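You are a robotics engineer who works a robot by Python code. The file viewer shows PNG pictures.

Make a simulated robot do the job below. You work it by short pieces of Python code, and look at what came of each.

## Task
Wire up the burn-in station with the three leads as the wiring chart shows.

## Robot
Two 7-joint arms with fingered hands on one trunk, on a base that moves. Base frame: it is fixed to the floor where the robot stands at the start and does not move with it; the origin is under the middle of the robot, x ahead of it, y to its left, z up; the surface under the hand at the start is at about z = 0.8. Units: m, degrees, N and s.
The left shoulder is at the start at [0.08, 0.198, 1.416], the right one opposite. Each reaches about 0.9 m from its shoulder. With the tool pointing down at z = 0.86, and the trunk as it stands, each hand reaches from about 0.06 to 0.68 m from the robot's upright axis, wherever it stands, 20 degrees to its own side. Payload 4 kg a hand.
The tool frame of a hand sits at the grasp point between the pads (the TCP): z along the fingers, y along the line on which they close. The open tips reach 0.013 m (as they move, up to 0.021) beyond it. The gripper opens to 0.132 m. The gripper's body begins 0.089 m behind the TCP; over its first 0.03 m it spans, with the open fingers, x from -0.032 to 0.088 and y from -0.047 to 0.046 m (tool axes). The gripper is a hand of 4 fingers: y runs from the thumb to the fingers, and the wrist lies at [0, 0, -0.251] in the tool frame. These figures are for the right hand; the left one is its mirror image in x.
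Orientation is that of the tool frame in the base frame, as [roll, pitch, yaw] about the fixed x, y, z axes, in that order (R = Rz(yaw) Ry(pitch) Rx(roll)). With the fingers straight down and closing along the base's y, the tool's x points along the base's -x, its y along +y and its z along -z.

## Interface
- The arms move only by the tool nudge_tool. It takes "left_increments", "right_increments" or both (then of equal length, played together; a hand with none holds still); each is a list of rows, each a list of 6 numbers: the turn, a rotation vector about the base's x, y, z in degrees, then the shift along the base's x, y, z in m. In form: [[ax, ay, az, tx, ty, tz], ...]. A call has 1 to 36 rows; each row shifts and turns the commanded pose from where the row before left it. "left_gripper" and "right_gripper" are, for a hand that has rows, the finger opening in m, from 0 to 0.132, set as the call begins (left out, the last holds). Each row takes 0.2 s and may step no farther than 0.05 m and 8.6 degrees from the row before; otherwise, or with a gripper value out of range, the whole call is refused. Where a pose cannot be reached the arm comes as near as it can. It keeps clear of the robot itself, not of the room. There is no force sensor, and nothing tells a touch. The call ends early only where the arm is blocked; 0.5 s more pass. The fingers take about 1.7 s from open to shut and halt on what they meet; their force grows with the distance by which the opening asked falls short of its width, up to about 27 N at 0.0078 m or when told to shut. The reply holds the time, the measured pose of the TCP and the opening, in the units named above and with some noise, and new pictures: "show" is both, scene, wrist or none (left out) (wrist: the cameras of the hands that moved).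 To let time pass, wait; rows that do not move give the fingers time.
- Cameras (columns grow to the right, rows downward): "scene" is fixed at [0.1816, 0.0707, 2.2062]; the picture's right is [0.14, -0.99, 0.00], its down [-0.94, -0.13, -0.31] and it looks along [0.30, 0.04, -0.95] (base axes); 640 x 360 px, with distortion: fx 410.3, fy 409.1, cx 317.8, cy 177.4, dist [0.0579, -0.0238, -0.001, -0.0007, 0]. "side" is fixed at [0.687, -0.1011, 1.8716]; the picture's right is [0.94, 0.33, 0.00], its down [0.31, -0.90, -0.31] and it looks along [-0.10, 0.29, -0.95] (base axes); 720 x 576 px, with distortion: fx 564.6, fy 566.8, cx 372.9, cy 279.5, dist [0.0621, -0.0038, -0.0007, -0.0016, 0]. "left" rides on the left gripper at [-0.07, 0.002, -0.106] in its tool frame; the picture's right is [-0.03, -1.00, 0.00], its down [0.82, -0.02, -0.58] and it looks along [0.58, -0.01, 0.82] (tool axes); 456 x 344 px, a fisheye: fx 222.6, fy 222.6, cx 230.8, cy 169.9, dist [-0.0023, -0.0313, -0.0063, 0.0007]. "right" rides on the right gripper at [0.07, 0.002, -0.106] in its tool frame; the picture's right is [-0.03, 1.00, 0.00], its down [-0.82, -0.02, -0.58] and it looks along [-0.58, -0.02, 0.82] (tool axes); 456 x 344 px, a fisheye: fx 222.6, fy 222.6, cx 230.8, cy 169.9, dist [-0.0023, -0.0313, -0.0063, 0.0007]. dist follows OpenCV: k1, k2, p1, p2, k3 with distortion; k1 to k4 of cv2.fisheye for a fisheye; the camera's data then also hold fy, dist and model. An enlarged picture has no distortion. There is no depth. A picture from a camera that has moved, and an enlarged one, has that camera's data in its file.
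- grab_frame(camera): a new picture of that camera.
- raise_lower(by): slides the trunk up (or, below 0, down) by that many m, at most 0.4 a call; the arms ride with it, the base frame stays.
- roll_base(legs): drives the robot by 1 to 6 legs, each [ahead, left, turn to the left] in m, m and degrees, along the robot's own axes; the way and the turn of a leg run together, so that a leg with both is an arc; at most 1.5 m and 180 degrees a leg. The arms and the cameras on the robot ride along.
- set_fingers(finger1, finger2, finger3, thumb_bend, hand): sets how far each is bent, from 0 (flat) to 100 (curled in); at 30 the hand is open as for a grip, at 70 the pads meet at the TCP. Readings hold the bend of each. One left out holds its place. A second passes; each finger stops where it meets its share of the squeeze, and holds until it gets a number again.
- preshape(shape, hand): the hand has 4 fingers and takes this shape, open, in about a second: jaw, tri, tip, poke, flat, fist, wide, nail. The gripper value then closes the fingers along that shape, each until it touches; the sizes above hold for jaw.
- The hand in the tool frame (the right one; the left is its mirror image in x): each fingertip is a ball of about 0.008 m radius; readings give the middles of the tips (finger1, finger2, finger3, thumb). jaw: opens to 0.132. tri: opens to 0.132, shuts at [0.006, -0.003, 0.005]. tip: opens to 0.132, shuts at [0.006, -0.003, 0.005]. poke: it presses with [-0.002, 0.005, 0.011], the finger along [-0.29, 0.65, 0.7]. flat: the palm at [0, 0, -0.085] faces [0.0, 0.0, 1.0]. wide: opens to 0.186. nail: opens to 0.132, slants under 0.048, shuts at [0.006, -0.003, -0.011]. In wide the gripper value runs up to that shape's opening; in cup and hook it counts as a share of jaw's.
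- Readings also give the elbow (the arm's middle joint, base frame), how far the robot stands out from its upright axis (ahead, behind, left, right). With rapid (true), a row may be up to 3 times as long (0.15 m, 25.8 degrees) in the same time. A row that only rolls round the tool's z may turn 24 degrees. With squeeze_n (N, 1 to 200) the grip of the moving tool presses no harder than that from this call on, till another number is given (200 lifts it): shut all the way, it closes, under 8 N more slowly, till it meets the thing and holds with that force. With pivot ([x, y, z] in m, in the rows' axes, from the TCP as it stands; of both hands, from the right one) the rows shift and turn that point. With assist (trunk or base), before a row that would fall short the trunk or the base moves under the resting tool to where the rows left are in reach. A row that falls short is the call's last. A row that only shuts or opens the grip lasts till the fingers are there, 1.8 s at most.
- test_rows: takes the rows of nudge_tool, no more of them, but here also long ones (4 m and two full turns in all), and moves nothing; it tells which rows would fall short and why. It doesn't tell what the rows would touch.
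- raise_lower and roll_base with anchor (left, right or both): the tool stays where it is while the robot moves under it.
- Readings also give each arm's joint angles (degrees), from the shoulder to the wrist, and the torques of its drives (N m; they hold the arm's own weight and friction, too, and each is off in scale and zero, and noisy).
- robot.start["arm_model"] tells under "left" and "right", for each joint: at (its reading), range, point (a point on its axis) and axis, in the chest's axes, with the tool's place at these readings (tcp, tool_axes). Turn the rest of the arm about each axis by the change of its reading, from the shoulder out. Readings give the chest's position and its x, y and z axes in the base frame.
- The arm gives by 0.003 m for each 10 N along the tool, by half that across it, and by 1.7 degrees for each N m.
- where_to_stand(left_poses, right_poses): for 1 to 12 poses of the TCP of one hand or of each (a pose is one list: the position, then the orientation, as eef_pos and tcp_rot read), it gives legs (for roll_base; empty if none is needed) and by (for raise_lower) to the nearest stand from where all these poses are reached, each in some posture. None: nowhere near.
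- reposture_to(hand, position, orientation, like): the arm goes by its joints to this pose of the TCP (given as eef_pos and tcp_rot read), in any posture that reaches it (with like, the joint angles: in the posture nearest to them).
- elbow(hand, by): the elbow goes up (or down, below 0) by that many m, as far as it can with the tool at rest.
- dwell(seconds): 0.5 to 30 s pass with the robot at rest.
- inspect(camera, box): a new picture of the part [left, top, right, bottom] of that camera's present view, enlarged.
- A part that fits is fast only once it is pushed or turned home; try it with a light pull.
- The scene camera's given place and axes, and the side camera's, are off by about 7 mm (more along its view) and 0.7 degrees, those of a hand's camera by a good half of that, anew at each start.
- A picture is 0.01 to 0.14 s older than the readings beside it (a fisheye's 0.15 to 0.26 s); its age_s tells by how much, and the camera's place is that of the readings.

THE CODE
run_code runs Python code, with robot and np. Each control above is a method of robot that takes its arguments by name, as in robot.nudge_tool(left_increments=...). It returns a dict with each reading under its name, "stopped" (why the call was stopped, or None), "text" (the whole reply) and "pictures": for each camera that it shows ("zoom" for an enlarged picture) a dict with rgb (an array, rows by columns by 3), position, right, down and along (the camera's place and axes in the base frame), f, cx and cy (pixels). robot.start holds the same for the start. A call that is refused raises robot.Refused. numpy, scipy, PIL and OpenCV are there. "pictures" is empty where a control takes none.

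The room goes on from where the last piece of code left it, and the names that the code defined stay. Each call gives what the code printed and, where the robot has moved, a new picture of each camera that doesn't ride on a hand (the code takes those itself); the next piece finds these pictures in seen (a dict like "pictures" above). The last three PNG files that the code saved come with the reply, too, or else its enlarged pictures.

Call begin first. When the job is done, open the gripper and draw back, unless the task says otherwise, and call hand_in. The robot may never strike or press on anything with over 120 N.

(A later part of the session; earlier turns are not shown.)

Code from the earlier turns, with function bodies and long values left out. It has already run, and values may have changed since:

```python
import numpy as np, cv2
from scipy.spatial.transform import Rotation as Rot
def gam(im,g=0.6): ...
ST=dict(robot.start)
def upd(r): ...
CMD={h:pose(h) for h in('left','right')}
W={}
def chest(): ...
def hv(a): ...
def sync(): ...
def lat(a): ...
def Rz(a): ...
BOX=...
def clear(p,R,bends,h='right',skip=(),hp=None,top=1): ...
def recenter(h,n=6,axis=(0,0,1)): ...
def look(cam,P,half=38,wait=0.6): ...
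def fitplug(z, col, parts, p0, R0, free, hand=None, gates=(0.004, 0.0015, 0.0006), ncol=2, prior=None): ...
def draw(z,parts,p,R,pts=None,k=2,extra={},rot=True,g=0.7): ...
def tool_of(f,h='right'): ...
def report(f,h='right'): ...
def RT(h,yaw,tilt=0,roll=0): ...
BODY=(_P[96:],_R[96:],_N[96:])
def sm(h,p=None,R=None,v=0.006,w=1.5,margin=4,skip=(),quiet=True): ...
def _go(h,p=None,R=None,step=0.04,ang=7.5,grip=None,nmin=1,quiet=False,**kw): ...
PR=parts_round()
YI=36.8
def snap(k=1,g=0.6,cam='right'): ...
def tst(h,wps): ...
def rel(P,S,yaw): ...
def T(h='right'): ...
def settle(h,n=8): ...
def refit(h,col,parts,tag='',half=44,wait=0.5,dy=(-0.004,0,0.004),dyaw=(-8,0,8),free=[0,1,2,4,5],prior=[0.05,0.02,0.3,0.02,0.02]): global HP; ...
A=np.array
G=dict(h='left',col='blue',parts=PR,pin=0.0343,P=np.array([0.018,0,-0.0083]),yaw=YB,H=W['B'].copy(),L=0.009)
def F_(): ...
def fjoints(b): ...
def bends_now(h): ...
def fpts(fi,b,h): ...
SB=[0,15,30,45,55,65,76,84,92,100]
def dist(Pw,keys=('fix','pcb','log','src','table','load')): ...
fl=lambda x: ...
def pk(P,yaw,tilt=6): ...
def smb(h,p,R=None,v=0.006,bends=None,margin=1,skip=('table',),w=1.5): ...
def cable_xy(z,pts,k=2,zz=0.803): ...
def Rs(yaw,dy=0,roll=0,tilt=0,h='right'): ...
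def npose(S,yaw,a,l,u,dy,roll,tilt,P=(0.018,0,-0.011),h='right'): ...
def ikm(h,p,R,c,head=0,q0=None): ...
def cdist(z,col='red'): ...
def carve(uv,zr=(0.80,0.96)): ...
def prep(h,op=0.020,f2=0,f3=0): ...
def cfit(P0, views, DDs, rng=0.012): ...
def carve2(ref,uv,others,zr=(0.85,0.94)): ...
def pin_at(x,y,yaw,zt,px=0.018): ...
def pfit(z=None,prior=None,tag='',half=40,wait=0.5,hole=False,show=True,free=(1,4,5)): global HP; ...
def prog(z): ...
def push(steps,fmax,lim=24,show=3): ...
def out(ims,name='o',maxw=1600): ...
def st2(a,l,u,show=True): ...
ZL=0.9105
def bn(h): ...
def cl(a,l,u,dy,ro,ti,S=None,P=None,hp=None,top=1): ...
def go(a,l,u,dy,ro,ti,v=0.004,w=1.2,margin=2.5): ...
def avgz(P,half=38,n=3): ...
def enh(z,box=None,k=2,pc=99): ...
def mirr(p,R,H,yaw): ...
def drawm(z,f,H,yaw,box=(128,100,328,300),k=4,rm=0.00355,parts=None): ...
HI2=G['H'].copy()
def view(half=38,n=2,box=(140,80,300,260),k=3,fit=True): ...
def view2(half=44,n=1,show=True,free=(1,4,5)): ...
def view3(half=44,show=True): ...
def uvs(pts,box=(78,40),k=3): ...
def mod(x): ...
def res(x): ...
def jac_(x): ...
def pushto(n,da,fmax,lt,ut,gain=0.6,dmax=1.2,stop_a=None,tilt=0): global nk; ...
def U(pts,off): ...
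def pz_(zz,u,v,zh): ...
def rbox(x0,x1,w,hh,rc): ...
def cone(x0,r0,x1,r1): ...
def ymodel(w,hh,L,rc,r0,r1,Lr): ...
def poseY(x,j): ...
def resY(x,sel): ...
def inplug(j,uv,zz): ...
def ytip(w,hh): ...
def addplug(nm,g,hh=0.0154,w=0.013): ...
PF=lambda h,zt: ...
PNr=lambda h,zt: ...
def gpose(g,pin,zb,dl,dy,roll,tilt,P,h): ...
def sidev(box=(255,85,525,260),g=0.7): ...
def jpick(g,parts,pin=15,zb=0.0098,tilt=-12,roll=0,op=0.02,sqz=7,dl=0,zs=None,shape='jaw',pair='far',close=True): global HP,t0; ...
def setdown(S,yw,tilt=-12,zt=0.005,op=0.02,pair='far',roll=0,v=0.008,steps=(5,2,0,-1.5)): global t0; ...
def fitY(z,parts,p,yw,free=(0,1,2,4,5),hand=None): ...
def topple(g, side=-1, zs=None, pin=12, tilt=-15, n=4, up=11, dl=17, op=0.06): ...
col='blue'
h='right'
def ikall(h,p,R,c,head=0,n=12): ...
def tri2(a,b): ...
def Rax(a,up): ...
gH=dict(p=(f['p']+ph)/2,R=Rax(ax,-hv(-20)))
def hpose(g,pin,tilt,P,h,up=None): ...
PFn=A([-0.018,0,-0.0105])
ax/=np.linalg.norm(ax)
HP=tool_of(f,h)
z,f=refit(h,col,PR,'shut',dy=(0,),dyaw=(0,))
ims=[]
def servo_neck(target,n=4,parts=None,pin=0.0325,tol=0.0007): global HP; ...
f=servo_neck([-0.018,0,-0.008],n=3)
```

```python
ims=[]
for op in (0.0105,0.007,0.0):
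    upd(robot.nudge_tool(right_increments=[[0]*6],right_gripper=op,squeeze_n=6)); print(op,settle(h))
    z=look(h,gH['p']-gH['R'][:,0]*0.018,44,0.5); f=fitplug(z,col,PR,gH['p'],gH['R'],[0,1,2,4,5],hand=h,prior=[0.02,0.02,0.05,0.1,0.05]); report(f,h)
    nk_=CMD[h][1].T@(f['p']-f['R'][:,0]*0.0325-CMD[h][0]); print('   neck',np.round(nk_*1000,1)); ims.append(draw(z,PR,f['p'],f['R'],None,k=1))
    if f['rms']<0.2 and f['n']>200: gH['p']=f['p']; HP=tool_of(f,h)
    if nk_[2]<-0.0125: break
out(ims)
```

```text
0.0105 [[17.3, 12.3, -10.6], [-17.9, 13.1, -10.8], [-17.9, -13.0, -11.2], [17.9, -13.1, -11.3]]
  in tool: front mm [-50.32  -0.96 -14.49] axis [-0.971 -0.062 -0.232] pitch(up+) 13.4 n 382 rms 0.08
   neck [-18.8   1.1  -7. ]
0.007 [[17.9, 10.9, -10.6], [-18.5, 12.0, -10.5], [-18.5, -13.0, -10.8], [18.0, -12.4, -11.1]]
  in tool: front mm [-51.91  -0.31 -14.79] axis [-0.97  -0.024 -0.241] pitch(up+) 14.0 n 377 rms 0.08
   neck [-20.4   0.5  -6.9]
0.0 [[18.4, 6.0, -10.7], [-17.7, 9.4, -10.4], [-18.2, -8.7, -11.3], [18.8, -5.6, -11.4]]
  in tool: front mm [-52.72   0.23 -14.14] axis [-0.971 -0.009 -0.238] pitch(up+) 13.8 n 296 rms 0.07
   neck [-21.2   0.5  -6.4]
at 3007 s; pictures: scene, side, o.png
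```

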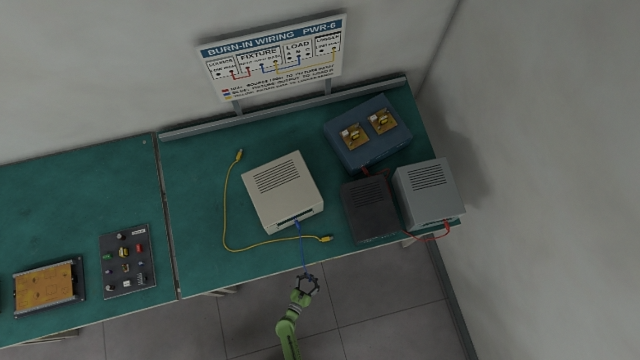

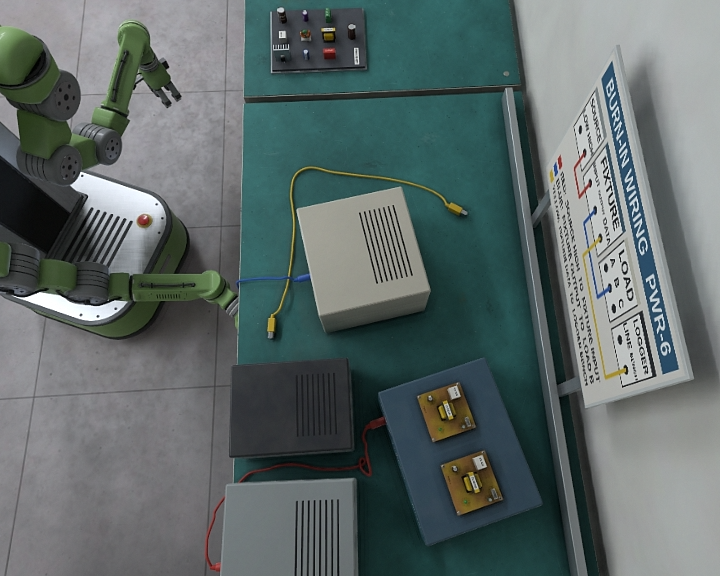

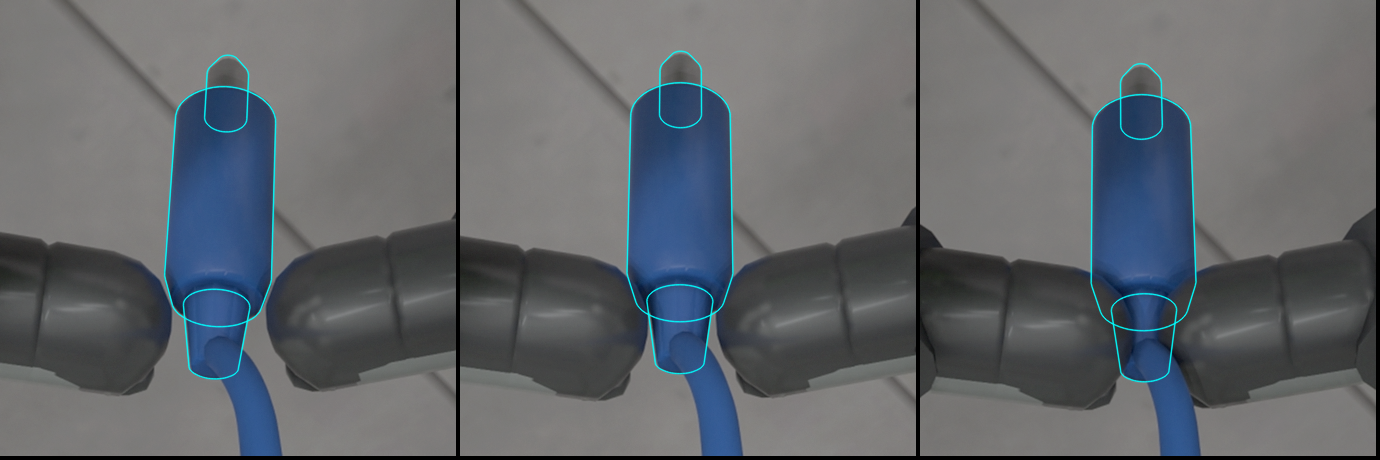

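```python
ims=[]
pA,RA=CMD[h]; RB=RT(h,45,-10); pB_=A([0.20,0.06,0.43]); rv=Rot.from_matrix(RB@RA.T).as_rotvec(degrees=True); print(np.linalg.norm(rv))
wps=[(pA+(pB_-pA)*t+A([0,0,0.03*np.sin(np.pi*t)]),Rot.from_rotvec(rv*t,degrees=True).as_matrix()@RA) for t in np.linspace(0,1,5)[1:]]
print(tst(h,wps))
for i,(p,R) in enumerate(wps):
    if i==2: upd(robot.raise_lower(by=0.12,anchor='right')); sync()
    sm(h,p,R,v=0.008,w=2.0); print(ST['right_joint angles'],T(h)[1:3])
    z,f=refit(h,col,PR,'t%d'%i,dy=(0,),dyaw=(0,),prior=[0.05,0.02,0.1,0.02,0.02])
    if f['n']<150: break
ims.append(snap(1)); out(ims,maxw=1400)
```

```text
126.57058861539412
every row is in reach
[-28.1, 10.7, 26.5, 54.5, 94.7, 83.8, -20.7] [[-17.7, 9.4, -10.4], [-18.2, -8.7, -11.3]]
t0  in tool: front mm [-53.02   0.34 -12.75] axis [-0.984 -0.006 -0.18 ] pitch(up+) 10.4 n 270 rms 0.04
     pz (np.float64(-6.34), np.float64(35.6)) tips [[-17.7, 9.4, -10.4], [-18.2, -8.7, -11.3]]
[-25.1, 16.5, 34.9, 52.4, 95.1, 115.8, -26.7] [[-17.7, 9.4, -10.4], [-18.2, -8.7, -11.3]]
t1  in tool: front mm [-53.19   0.31 -11.64] axis [-0.989 -0.007 -0.148] pitch(up+) 8.5 n 263 rms 0.03
     pz (np.float64(-6.37), np.float64(35.6)) tips [[-17.7, 9.4, -10.4], [-18.2, -8.7, -11.3]]
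[-17.0, 21.7, 32.7, 40.6, 111.2, 120.3, -6.4] [[-17.7, 9.4, -10.4], [-18.2, -8.7, -11.3]]
t2  in tool: front mm [-53.46   0.24  -9.81] axis [-0.995 -0.005 -0.099] pitch(up+) 5.7 n 249 rms 0.03
     pz (np.float64(-6.28), np.float64(35.6)) tips [[-17.7, 9.4, -10.4], [-18.2, -8.7, -11.3]]
[-6.0, 20.5, 37.9, 42.0, 120.3, 138.1, -3.9] [[-17.7, 9.4, -10.4], [-18.2, -8.7, -11.3]]
t3  in tool: front mm [-53.07   0.21  -9.03] axis [-0.996 -0.004 -0.089] pitch(up+) 5.1 n 241 rms 0.03
     pz (np.float64(-5.89), np.float64(35.2)) tips [[-17.7, 9.4, -10.4], [-18.2, -8.7, -11.3]]
at 3031 s; pictures: scene, side, o.png
```

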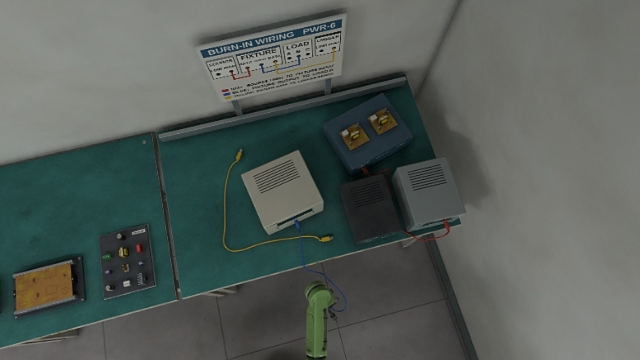

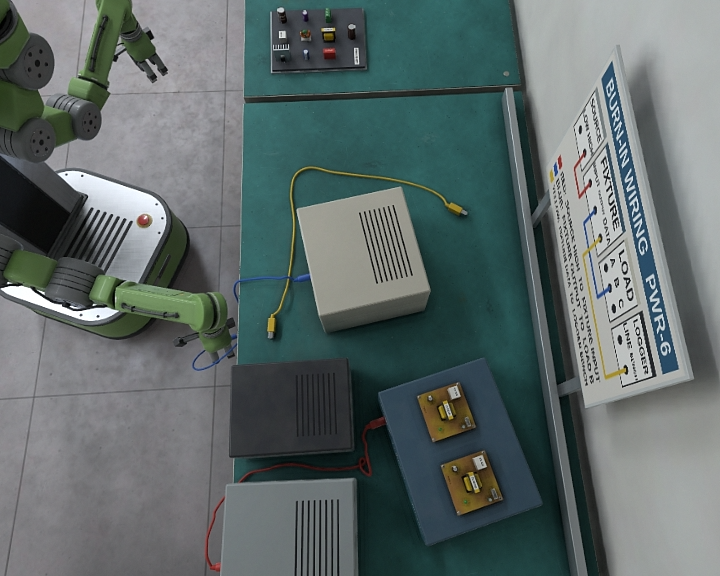

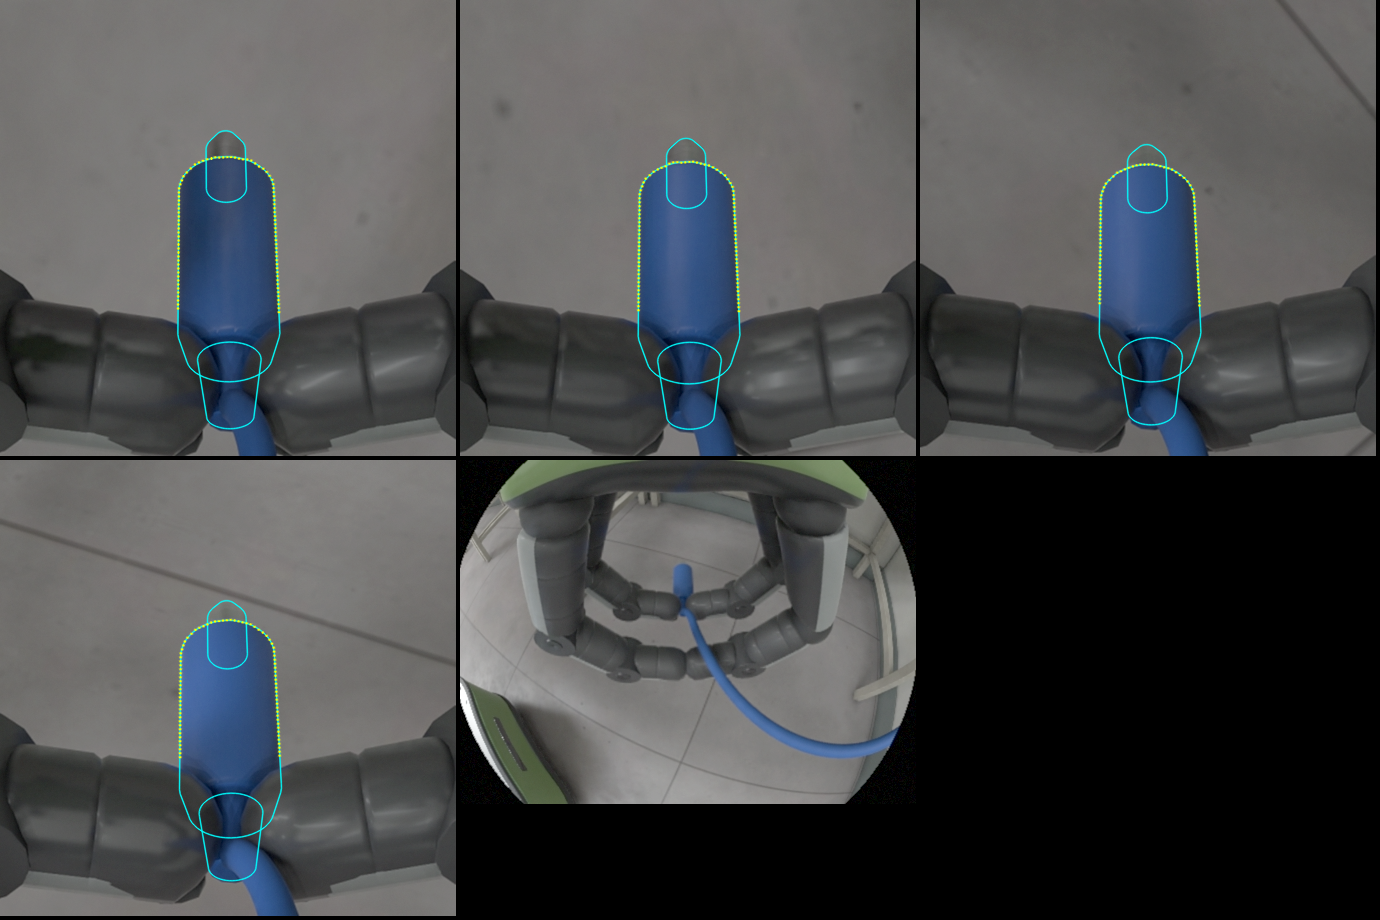

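```python
ims=[]
for by in (0.2,0.2,0.15):
    r=upd(robot.raise_lower(by=by)); sync(); print(chest()[0],ST['right_eef_pos'],T(h)[1:3]); ims.append(snap(1))
    z,f=refit(h,col,PR,'up',dy=(0,),dyaw=(0,),prior=[0.05,0.02,0.1,0.02,0.02])
    if f['n']<150: break
out(ims[::2]+ims[-1:],maxw=1900)
```

```text
[-0.3696  0.2401  1.0712] [0.2015, 0.0603, 0.6306] [[-17.7, 9.4, -10.4], [-18.2, -8.7, -11.3]]
up  in tool: front mm [-52.82   0.13  -9.15] axis [-0.996 -0.008 -0.084] pitch(up+) 4.8 n 241 rms 0.03
     pz (np.float64(-6.22), np.float64(34.9)) tips [[-17.7, 9.4, -10.4], [-18.2, -8.7, -11.3]]
[-0.3687  0.2401  1.2716] [0.2029, 0.0604, 0.8287] [[-17.7, 9.4, -10.4], [-18.2, -8.7, -11.3]]
up  in tool: front mm [-52.17   0.06  -9.91] axis [-0.987 -0.015 -0.158] pitch(up+) 9.1 n 240 rms 0.07
     pz (np.float64(-4.45), np.float64(34.6)) tips [[-17.7, 9.4, -10.4], [-18.2, -8.7, -11.3]]
[-0.3687  0.2396  1.4204] [0.2036, 0.0598, 0.9808] [[-17.7, 9.4, -10.4], [-18.2, -8.7, -11.3]]
up  in tool: front mm [-52.94   0.18  -8.69] axis [-0.996 -0.006 -0.088] pitch(up+) 5.0 n 235 rms 0.07
     pz (np.float64(-5.6), np.float64(35.1)) tips [[-17.7, 9.4, -10.4], [-18.2, -8.7, -11.3]]
at 3043 s; pictures: scene, side, o.png
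```

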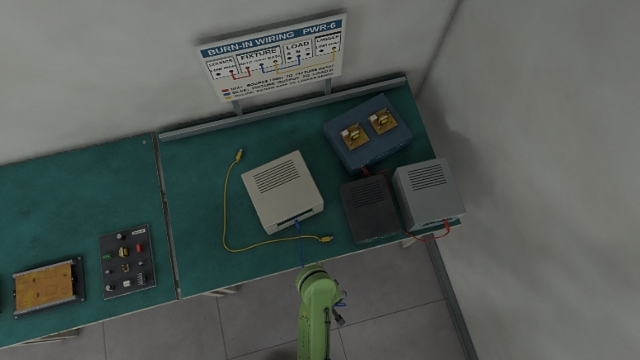

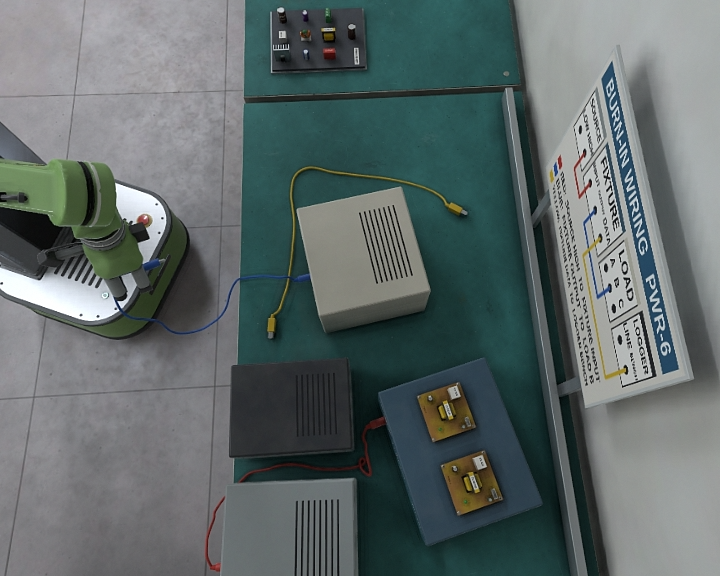

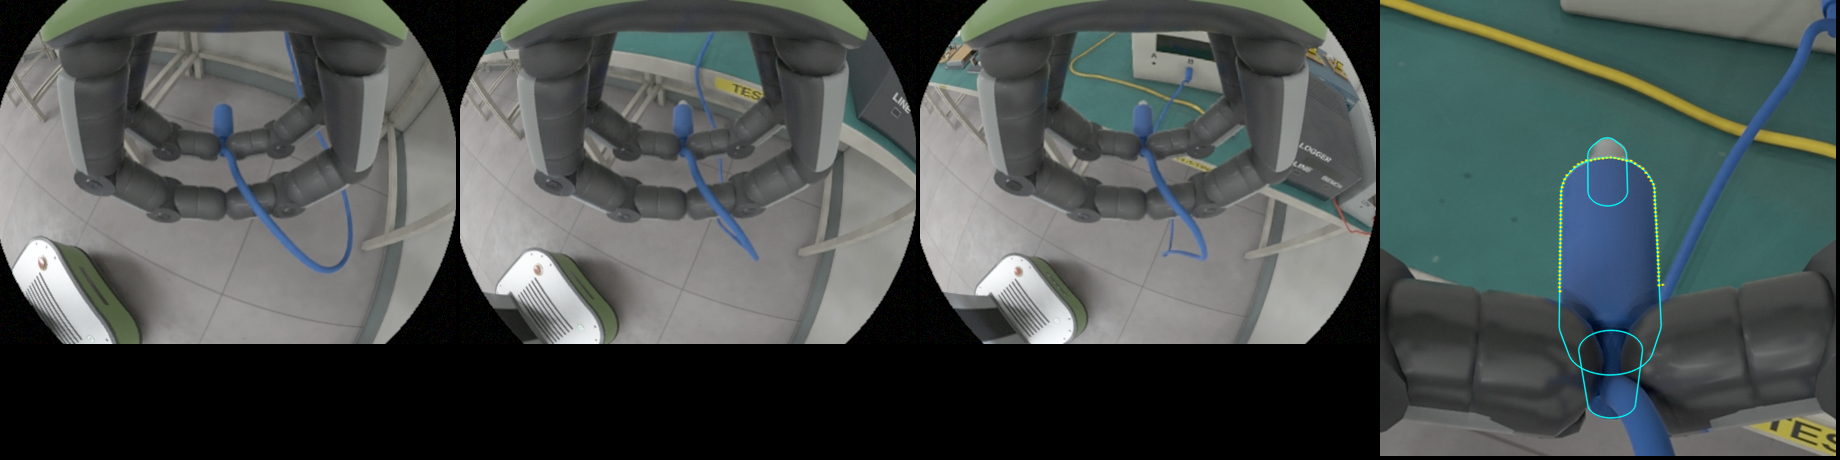

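```python
ims=[]
sm(h,A([0.17,0.06,1.07]),RT(h,37,-5),v=0.008,w=1.2)
r=upd(robot.roll_base(legs=[[0.0,-0.24,0]],anchor='right')); print(r['stopped'],ST['robot x, y, heading'],ST['right_eef_pos'],ST['right_joint angles']); sync()
r=upd(robot.roll_base(legs=[[0.22,0,0]])); print(r['stopped'],ST['robot x, y, heading'],ST['right_eef_pos']); sync(); ims.append(snap(1))
r=upd(robot.roll_base(legs=[[0.22,0,0]])); print(r['stopped'],ST['robot x, y, heading'],ST['right_eef_pos'],ST['left_eef_pos']); sync(); ims.append(snap(1))
z,f=refit(h,col,PR,'up',dy=(0,),dyaw=(0,),prior=[0.05,0.02,0.1,0.02,0.02]); out(ims,maxw=1900)
```

```text
None [-0.3757, -0.004, -0.5] [0.1694, 0.0578, 1.0717] [-29.9, 28.0, 42.4, 38.0, 118.3, 149.1, 21.3]
None [-0.1577, -0.0046, -0.3] [0.3824, 0.0586, 1.0734]
None [0.0616, -0.0077, -0.4] [0.6051, 0.056, 1.0721] [0.14, 0.5065, 1.0078]
up  in tool: front mm [-51.47   0.35  -7.11] axis [-0.994 -0.006 -0.106] pitch(up+) 6.1 n 210 rms 0.07
     pz (np.float64(-3.54), np.float64(33.7)) tips [[-17.7, 9.4, -10.4], [-17.4, -8.7, -9.6]]
at 3067 s; pictures: scene, side, o.png
```

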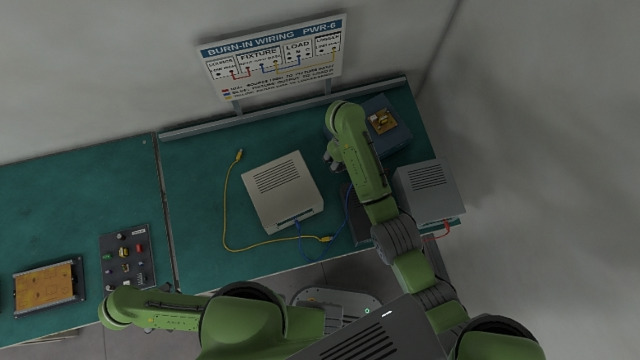

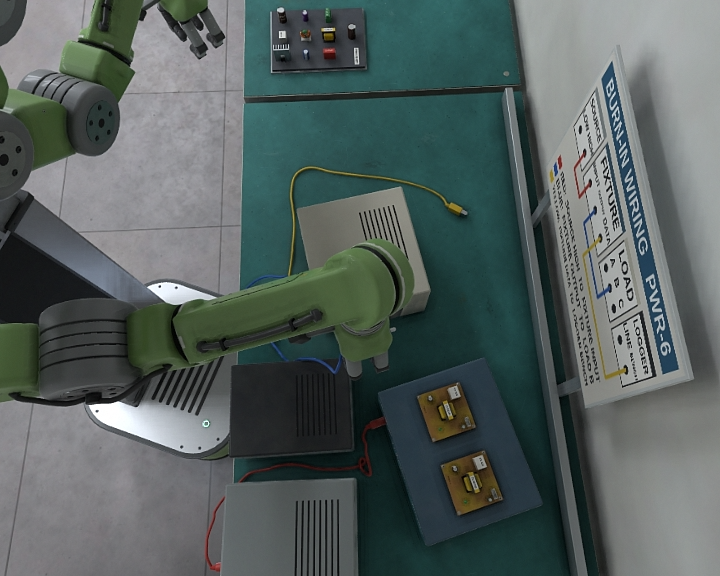

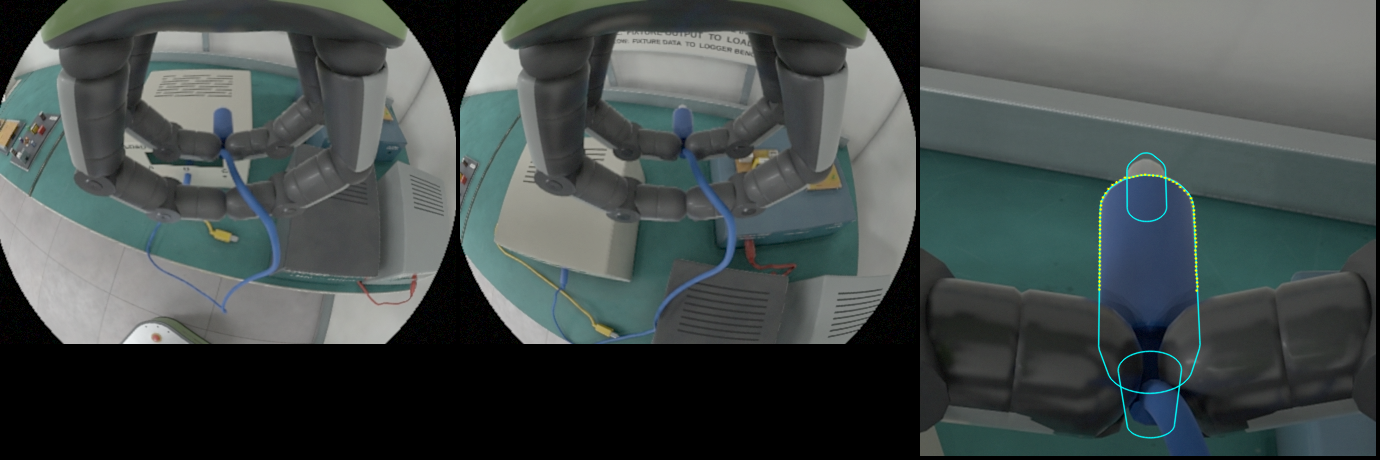

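```python
HO=W['OUTPUT'].copy(); HO[2]=0.8448; HO=HO+hv(YI)*((HI2-HO)@hv(YI))
print(rel(HO,HI2,YI))
PO=A([-0.018,0,-0.006])
BOX['redplug']=(HI2-hv(YI)*0.019,Rz(YI),A([0.019,0.0065,0.0065]))
def search2(S,yaw,Pp,rolls,tilts,dyaws,As,keys=('fix','pcb','log','src','table','redplug'),SBs=SB,h='right',pin=0.044):
    hold=(1,2); sp=(0,3); hb=('n',0.0092)
    parts=[(np.vstack([fpts(i,hb,h)[0] for i in hold]),np.r_[fpts(0,hb,h)[1],fpts(0,hb,h)[1]]),(BODY[0],BODY[1])]+[fpts(i,b,h) for i in sp for b in SBs]
    P=np.vstack([q[0] for q in parts])-Pp; Rr=np.concatenate([q[1] for q in parts]); idx=np.r_[0,np.cumsum([len(q[1]) for q in parts])[:-1]]; n=len(SBs); o=[]
    for dy in dyaws:
      for ro in rolls:
        for ti in tilts:
            R=Rs(yaw,dy,ro,ti,h); Q=P@R.T
            d=np.min([dist(Q+S+hv(yaw)*a+lat(yaw)*(pin*np.sin(np.radians(dy)) if i==0 else 0)+[0,0,u],keys) for i,(a,u) in enumerate(As)],0)-Rr; d=np.minimum.reduceat(d,idx)*1000
            a,b=d[2:2+n],d[2+n:]; M=np.minimum(a[:,None],b[None]); M[6:,5:]=-99; M[5:,6:]=-99; i,j=np.unravel_index(M.argmax(),M.shape)
            o.append((round(float(min(d[0],d[1],M[i,j])),1),dy,ro,ti,SBs[i],SBs[j],'hold %.1f body %.1f f1 %.1f th %.1f'%(d[0],d[1],a[i],b[j]),np.round(a).astype(int).tolist(),np.round(b).astype(int).tolist()))
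    return sorted(o,key=lambda q:-q[0])
o=search2(HO,YI,PO,[-10,-5,0,5,10,15,20,25,30],[-22,-18,-14,-10,-6,-2,2],[-16,-12,-8,-4,0,4,8],((-0.046,0.003),(-0.040,0),(-0.032,0)))
for q in o[:10]: print(q)
print()
for q in [q for q in o if q[3]>=-10][:6]: print(q)
```

```text
[-0.   80.52  0.43]
(5.1, -4, 20, -18, 55, 0, 'hold 5.7 body 10.9 f1 5.1 th 11.8', [-18, -24, -24, -5, 5, -1, -12, -9, -5, -3], [12, 5, -1, -5, -9, -12, -13, -9, -5, -3])
(4.8, 0, 15, -18, 55, 0, 'hold 4.8 body 13.2 f1 6.7 th 20.6', [-26, -30, -23, -4, 7, -5, -11, -9, -5, -4], [21, 13, 6, 0, -5, -10, -12, -9, -6, -3])
(4.4, -4, 20, -14, 55, 0, 'hold 10.2 body 9.4 f1 4.4 th 10.6', [-20, -25, -24, -6, 4, 0, -12, -11, -7, -6], [11, 5, -1, -6, -9, -12, -12, -10, -7, -5])
(3.9, -4, 25, -18, 55, 0, 'hold 3.9 body 4.7 f1 6.1 th 9.1', [-13, -23, -23, -3, 6, -1, -12, -8, -4, -2], [9, 5, -1, -6, -9, -12, -12, -8, -4, -2])
(3.0, 0, 15, -14, 55, 0, 'hold 9.2 body 10.1 f1 3.0 th 19.3', [-29, -30, -24, -4, 3, -4, -12, -11, -8, -6], [19, 13, 6, -1, -5, -10, -12, -10, -8, -5])
(3.0, 0, 20, -18, 55, 0, 'hold 3.0 body 11.8 f1 4.7 th 16.9', [-21, -29, -22, -2, 5, -5, -10, -8, -5, -4], [17, 12, 6, -1, -5, -10, -11, -9, -6, -2])
(3.0, 4, 10, -18, 55, 0, 'hold 3.0 body 13.8 f1 4.7 th 28.0', [-35, -32, -22, -5, 5, -10, -11, -9, -6, -5], [28, 21, 13, 5, -1, -7, -10, -10, -7, -3])
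(2.9, 0, 10, -18, 55, 0, 'hold 5.7 body 13.9 f1 2.9 th 20.7', [-30, -30, -24, -7, 3, -4, -11, -10, -6, -5], [21, 14, 7, 0, -5, -9, -12, -9, -6, -4])
(2.8, 0, 10, -14, 55, 0, 'hold 9.7 body 9.5 f1 2.8 th 18.9', [-31, -31, -25, -7, 3, -4, -12, -11, -8, -7], [19, 13, 7, 0, -5, -10, -12, -10, -8, -6])
(2.6, -4, 15, -22, 55, 0, 'hold 2.6 body 5.6 f1 2.9 th 13.6', [-22, -24, -24, -8, 3, -1, -11, -8, -4, -1], [14, 7, 0, -5, -8, -12, -12, -8, -3, -1])

(2.3, 0, 10, -10, 55, 0, 'hold 13.6 body 4.4 f1 2.3 th 12.9', [-32, -31, -25, -7, 2, -3, -12, -12, -11, -9], [13, 13, 7, 0, -5, -9, -13, -12, -10, -8])
(1.8, -4, 15, -10, 55, 0, 'hold 14.0 body 3.5 f1 1.8 th 9.9', [-26, -26, -25, -9, 2, 1, -13, -11, -10, -9], [10, 5, 0, -5, -9, -12, -13, -11, -9, -9])
(1.3, -8, 15, -10, 65, 0, 'hold 10.7 body 2.0 f1 1.3 th 1.5', [-20, -21, -21, -15, -4, 1, -10, -11, -11, -9], [2, -3, -7, -10, -12, -14, -13, -11, -11, -10])
(1.1, -8, 20, -10, 65, 0, 'hold 11.8 body 2.7 f1 2.6 th 1.1', [-19, -20, -20, -12, -2, 3, -10, -11, -10, -8], [1, -3, -7, -10, -12, -15, -13, -11, -10, -9])
(1.0, -4, 10, -10, 65, 0, 'hold 13.0 body 3.6 f1 1.0 th 9.6', [-26, -26, -25, -11, -2, 1, -13, -11, -11, -10], [10, 5, 0, -5, -8, -12, -13, -11, -10, -9])
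(0.9, 4, 5, -10, 55, 0, 'hold 11.3 body 3.2 f1 0.9 th 14.3', [-38, -34, -23, -7, 1, -9, -12, -12, -11, -11], [14, 14, 14, 5, -1, -7, -11, -12, -10, -9])
at 3067 s; pictures: none, as the robot has not moved
```

```python
ims=[]
o=search2(HO,YI,PO,[14,17,20,23],[-18,-16,-14,-12],[-8,-6,-4,-2,0],((-0.046,0.005),(-0.040,0),(-0.032,0)),SBs=[0,15,50,53,56,59,62,65,68,100])
G.update(h=h,col=col,parts=PR,pin=0.035,P=PO.copy(),yaw=YI,H=HO.copy(),L=0.009)
def tv(half=44,wait=0.5,P=(-0.032,0,-0.008)): return look(h,CMD[h][0]+CMD[h][1]@A(P),half,wait)
S=A([0.575,-0.03,ZL+0.028]); p,R=npose(S,YI,0,0,0,0,0,-12,PO,h)
sm(h,p+[0,0,0.04],R,v=0.008,w=1.2); sm(h,p,R,v=0.005)
HP=(A([-0.053,0,-0.009]),Rot.from_euler('y',-5,degrees=True).as_matrix()@Rz(180)@Rot.from_euler('x',180,degrees=True).as_matrix())
z,f=refit(h,col,PR,'over logger',dy=(0,),dyaw=(0,),prior=[0.05,0.02,0.3,0.02,0.02]); ims.append(snap(1))
print(clear(p,R,[57,('n',0.009),('n',0.009),45],h,top=2),clear(p,R,[57,('n',0.009),('n',0.009),15],h,top=2),clear(p,R,[57,('n',0.009),('n',0.009),0],h,top=2))
out(ims)
```

```text
over logger  in tool: front mm [-51.14   0.38  -7.25] axis [-0.998  0.002 -0.059] pitch(up+) 3.4 n 221 rms 0.11
     pz (np.float64(-5.28), np.float64(33.2)) tips [[-17.7, 9.4, -10.4], [-17.4, -8.7, -9.6]]
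[(18.0, 'log', 'f1.2'), (45.1, 'src', 'f4.2')] [(9.9, 'src', 'f4.2'), (18.0, 'log', 'f1.2')] [(12.8, 'src', 'f4.2'), (18.0, 'log', 'f1.2')]
at 3077 s; pictures: scene, side, o.png
```

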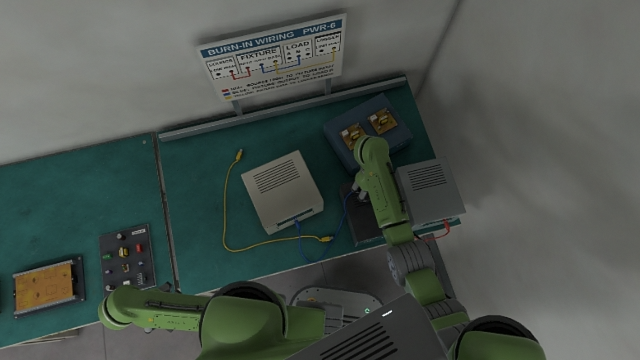

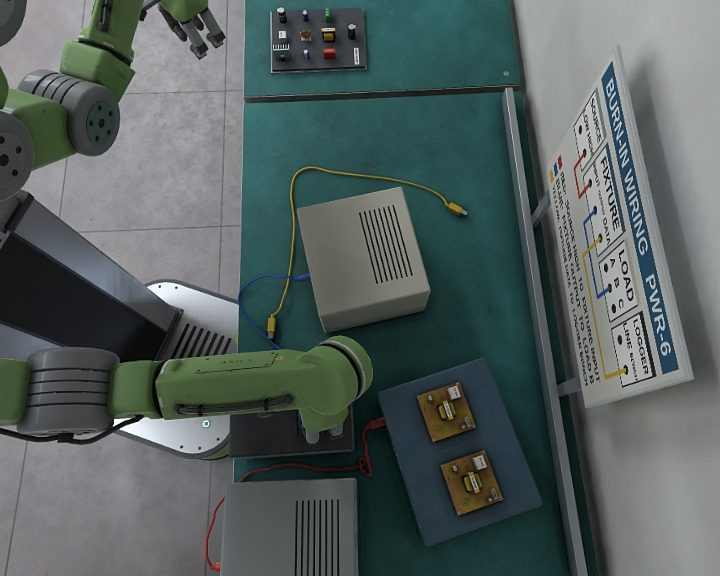

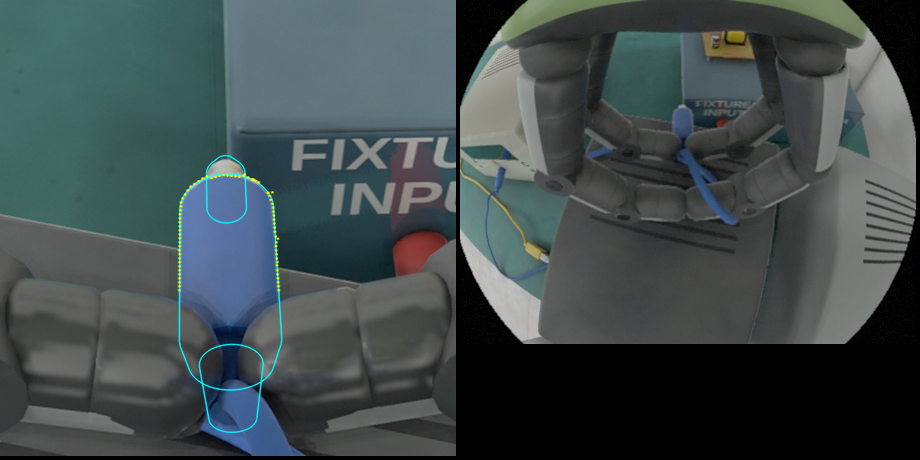

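```python
ims=[]
for q in o[:6]: print(q[:7])
T0=A(T(h))[1:3]
for i in range(4):
    r=upd(robot.set_fingers(finger1=57,thumb_bend=0,hand=h) if i==0 else robot.set_fingers(thumb_bend=0,hand=h)); upd(robot.dwell(seconds=0.5)); print(T(h),bn(h))
    z,f=pfit(tv(wait=0),show=(i==3)); ims.append(snap(1))
    if np.abs(A(T(h))[1:3]-T0).max()>2.2: break
out(ims,maxw=1400)
```

```text
(6.6, -6, 20, -18, 59, 0, 'hold 7.1 body 10.5 f1 6.6 th 7.7')
(6.6, -6, 23, -16, 59, 0, 'hold 8.4 body 8.3 f1 6.6 th 6.7')
(6.5, -4, 17, -16, 59, 0, 'hold 8.6 body 13.5 f1 6.5 th 11.4')
(6.4, -4, 17, -18, 59, 0, 'hold 6.4 body 13.3 f1 7.0 th 12.1')
(6.3, -6, 20, -16, 59, 0, 'hold 9.3 body 12.0 f1 6.3 th 7.0')
(6.3, 0, 14, -16, 56, 0, 'hold 7.3 body 14.3 f1 6.3 th 20.0')
[[17.0, 18.0, -5.2], [-17.7, 9.4, -10.4], [-17.7, -9.6, -10.1], [19.0, -31.7, 2.2]] [[68.0, 74.0, 73.0, 39.0]]
 tip [ -44.92 -130.62   87.03] pitch -8.7 dyaw 4.6 n 235 0.14 
[[17.7, 21.0, -2.0], [-18.1, 7.7, -11.0], [-17.9, -11.2, -9.8], [18.1, -49.6, 5.9]] [[64.0, 74.0, 73.0, 33.0]]
 tip [ -44.77 -130.13   87.67] pitch -7.9 dyaw 5.1 n 249 0.15
at 3080 s; pictures: scene, side, o.png
```

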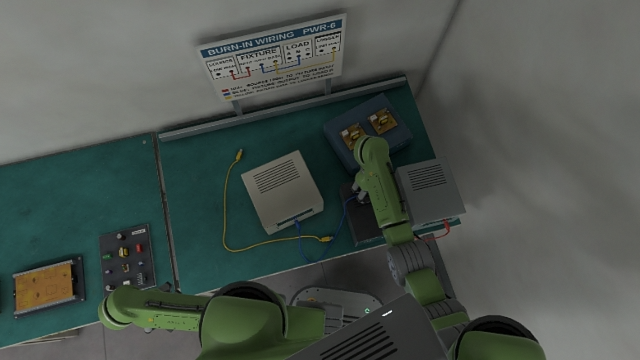

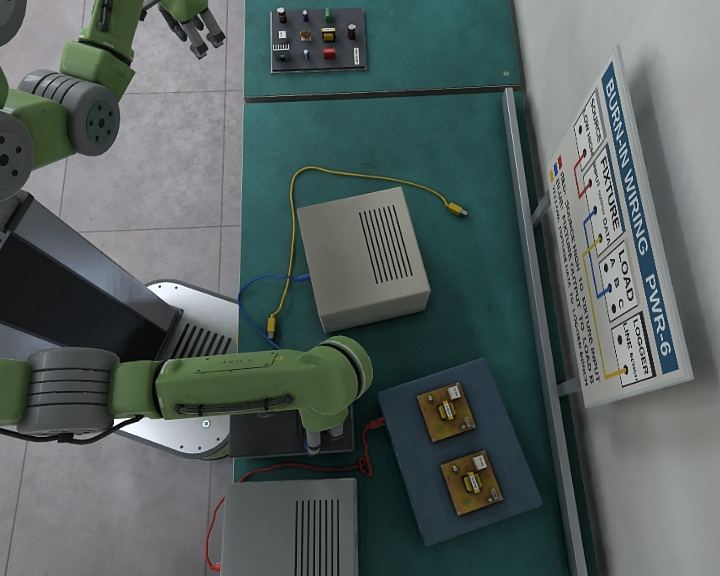

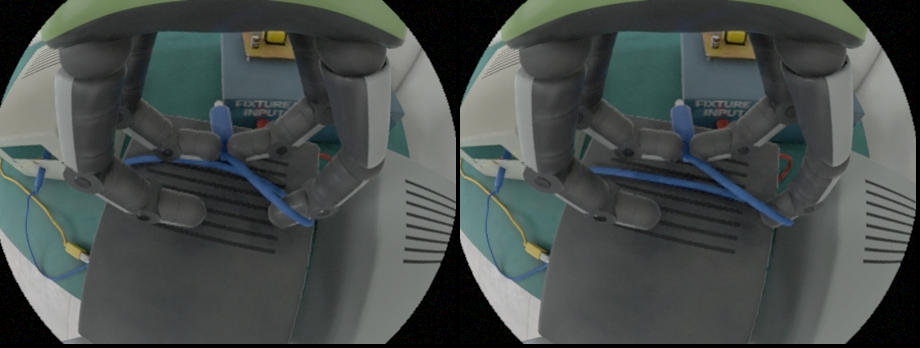

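```python
ims=[]
sm(h,CMD[h][0]+A([0,0,0.05])-lat(YI)*0.03,v=0.006); upd(robot.dwell(seconds=0.5)); ims.append(snap(1)); print(T(h))
r=upd(robot.set_fingers(thumb_bend=0,hand=h)); upd(robot.dwell(seconds=0.5)); print(T(h),bn(h)); ims.append(snap(1))
z,f=pfit(tv(wait=0)); out(ims,maxw=1400)
```

```text
[[17.7, 21.0, -2.0], [-18.8, 8.9, -10.6], [-18.1, -10.3, -9.9], [18.3, -51.4, 5.1]]
[[18.0, 24.5, 1.2], [-18.2, 7.2, -12.3], [-18.3, -11.7, -8.5], [18.2, -62.1, 4.9]] [[61.0, 75.0, 72.0, 32.0]]
 tip [ -44.39 -158.63  139.73] pitch -5.1 dyaw 5.0 n 259 0.20
at 3085 s; pictures: scene, side, o.png
```

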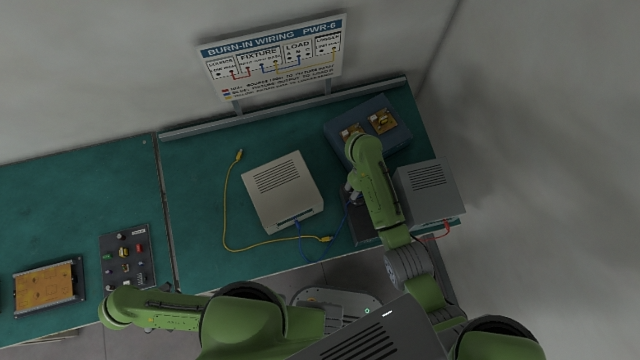

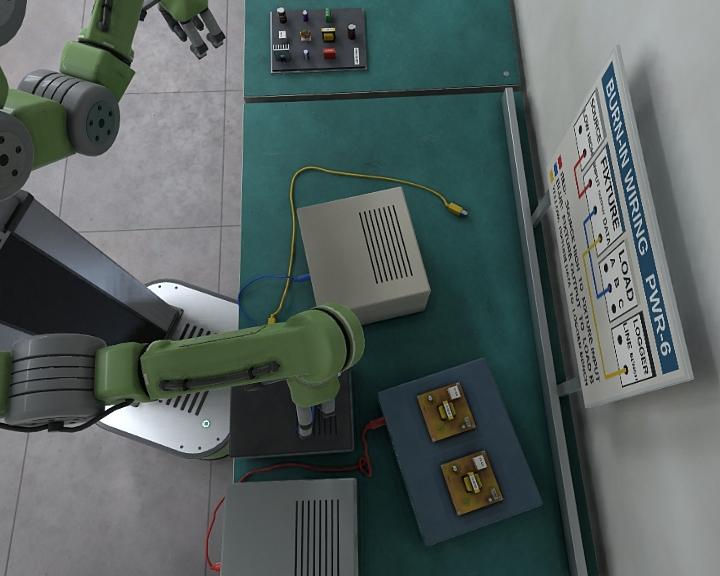

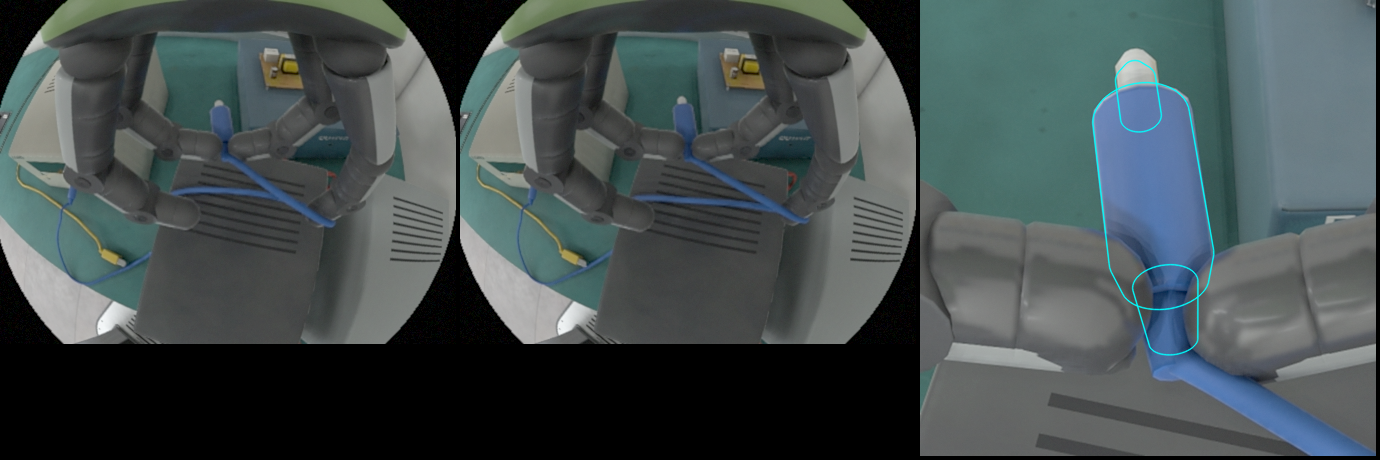

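```python
ims=[]
z=look(h,CMD[h][0]+CMD[h][1]@A([0.018,-0.055,0.0]),40,0.5); ims.append(gam(z['rgb'],0.6)[::-1,::-1])
r=upd(robot.set_fingers(thumb_bend=48,hand=h)); upd(robot.dwell(seconds=1)); print(T(h),bn(h)); ims.append(snap(1))
z=look(h,CMD[h][0]+CMD[h][1]@A([0.018,-0.045,0.0]),40,0.5); ims.append(gam(z['rgb'],0.6)[::-1,::-1])
z=tv(wait=0); ims.append(gam(z['rgb'],0.6)[::-1,::-1]); out(ims,maxw=1900)
```

```text
[[18.2, 27.1, 2.8], [-18.1, 9.2, -10.6], [-18.4, -9.8, -9.0], [17.1, -57.7, 5.9]] [[59.0, 74.0, 73.0, 41.0]]
at 3089 s; pictures: scene, side, o.png
```

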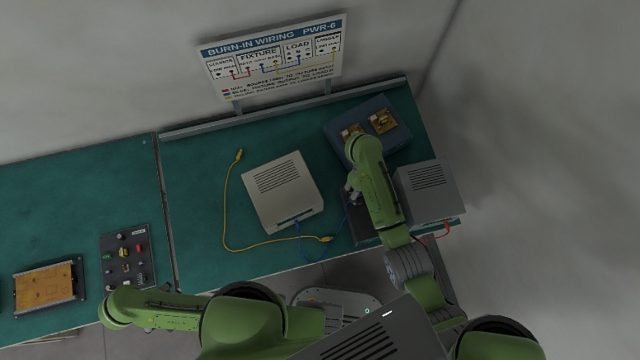

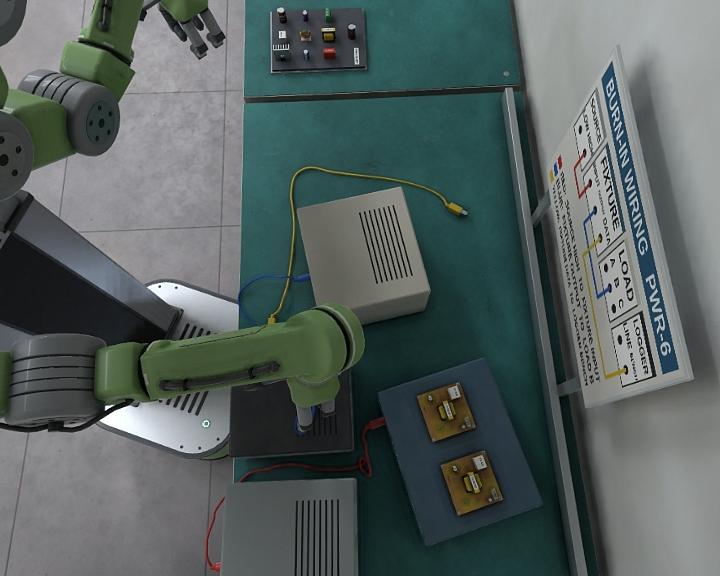

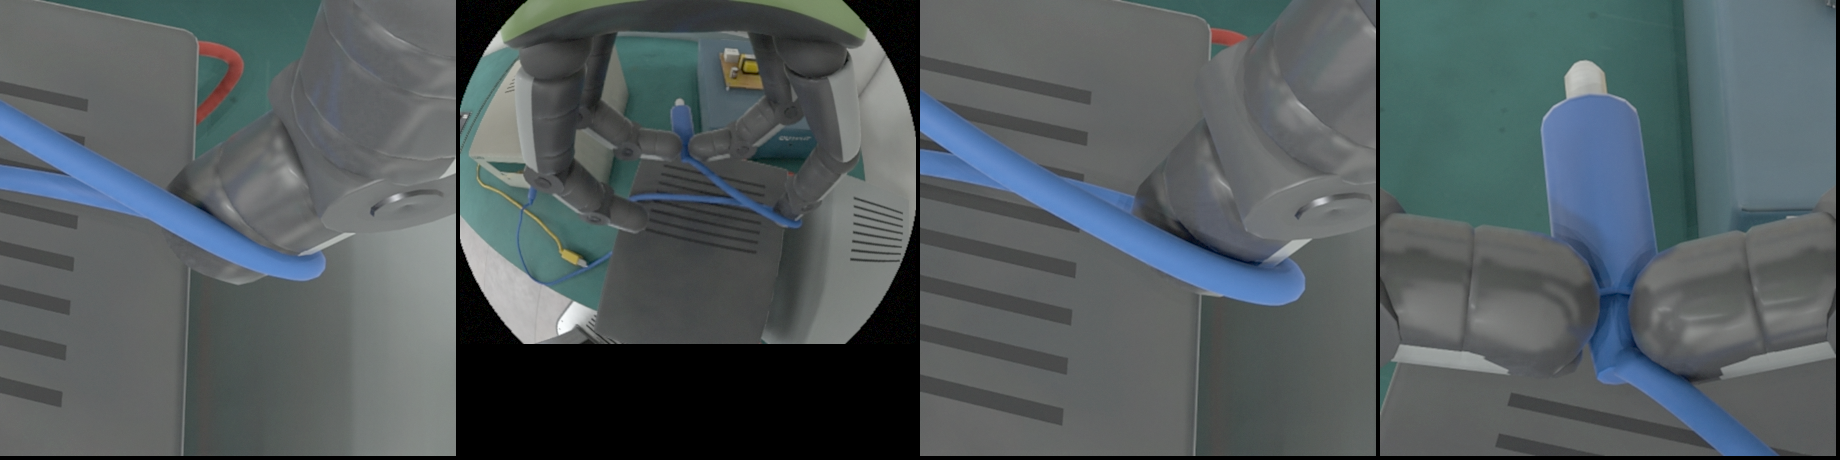

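```python
ims=[]
for i in range(2):
    r=upd(robot.set_fingers(thumb_bend=55,hand=h)); upd(robot.dwell(seconds=1)); print(T(h),bn(h)); ims.append(snap(1))
z=look(h,CMD[h][0]+CMD[h][1]@A([0.018,-0.04,0.0]),40,0.5); ims.append(gam(z['rgb'],0.6)[::-1,::-1])
z=tv(wait=0); ims.append(gam(z['rgb'],0.6)[::-1,::-1]); out(ims,maxw=1900)
```

```text
[[18.5, 31.1, 5.9], [-18.1, 9.2, -10.6], [-18.4, -9.8, -9.0], [18.1, -40.6, 8.4]] [[56.0, 74.0, 73.0, 56.0]]
[[18.5, 31.1, 5.9], [-18.1, 9.2, -10.6], [-18.4, -9.8, -9.0], [18.1, -40.6, 8.4]] [[56.0, 74.0, 73.0, 56.0]]
at 3093 s; pictures: scene, side, o.png
```

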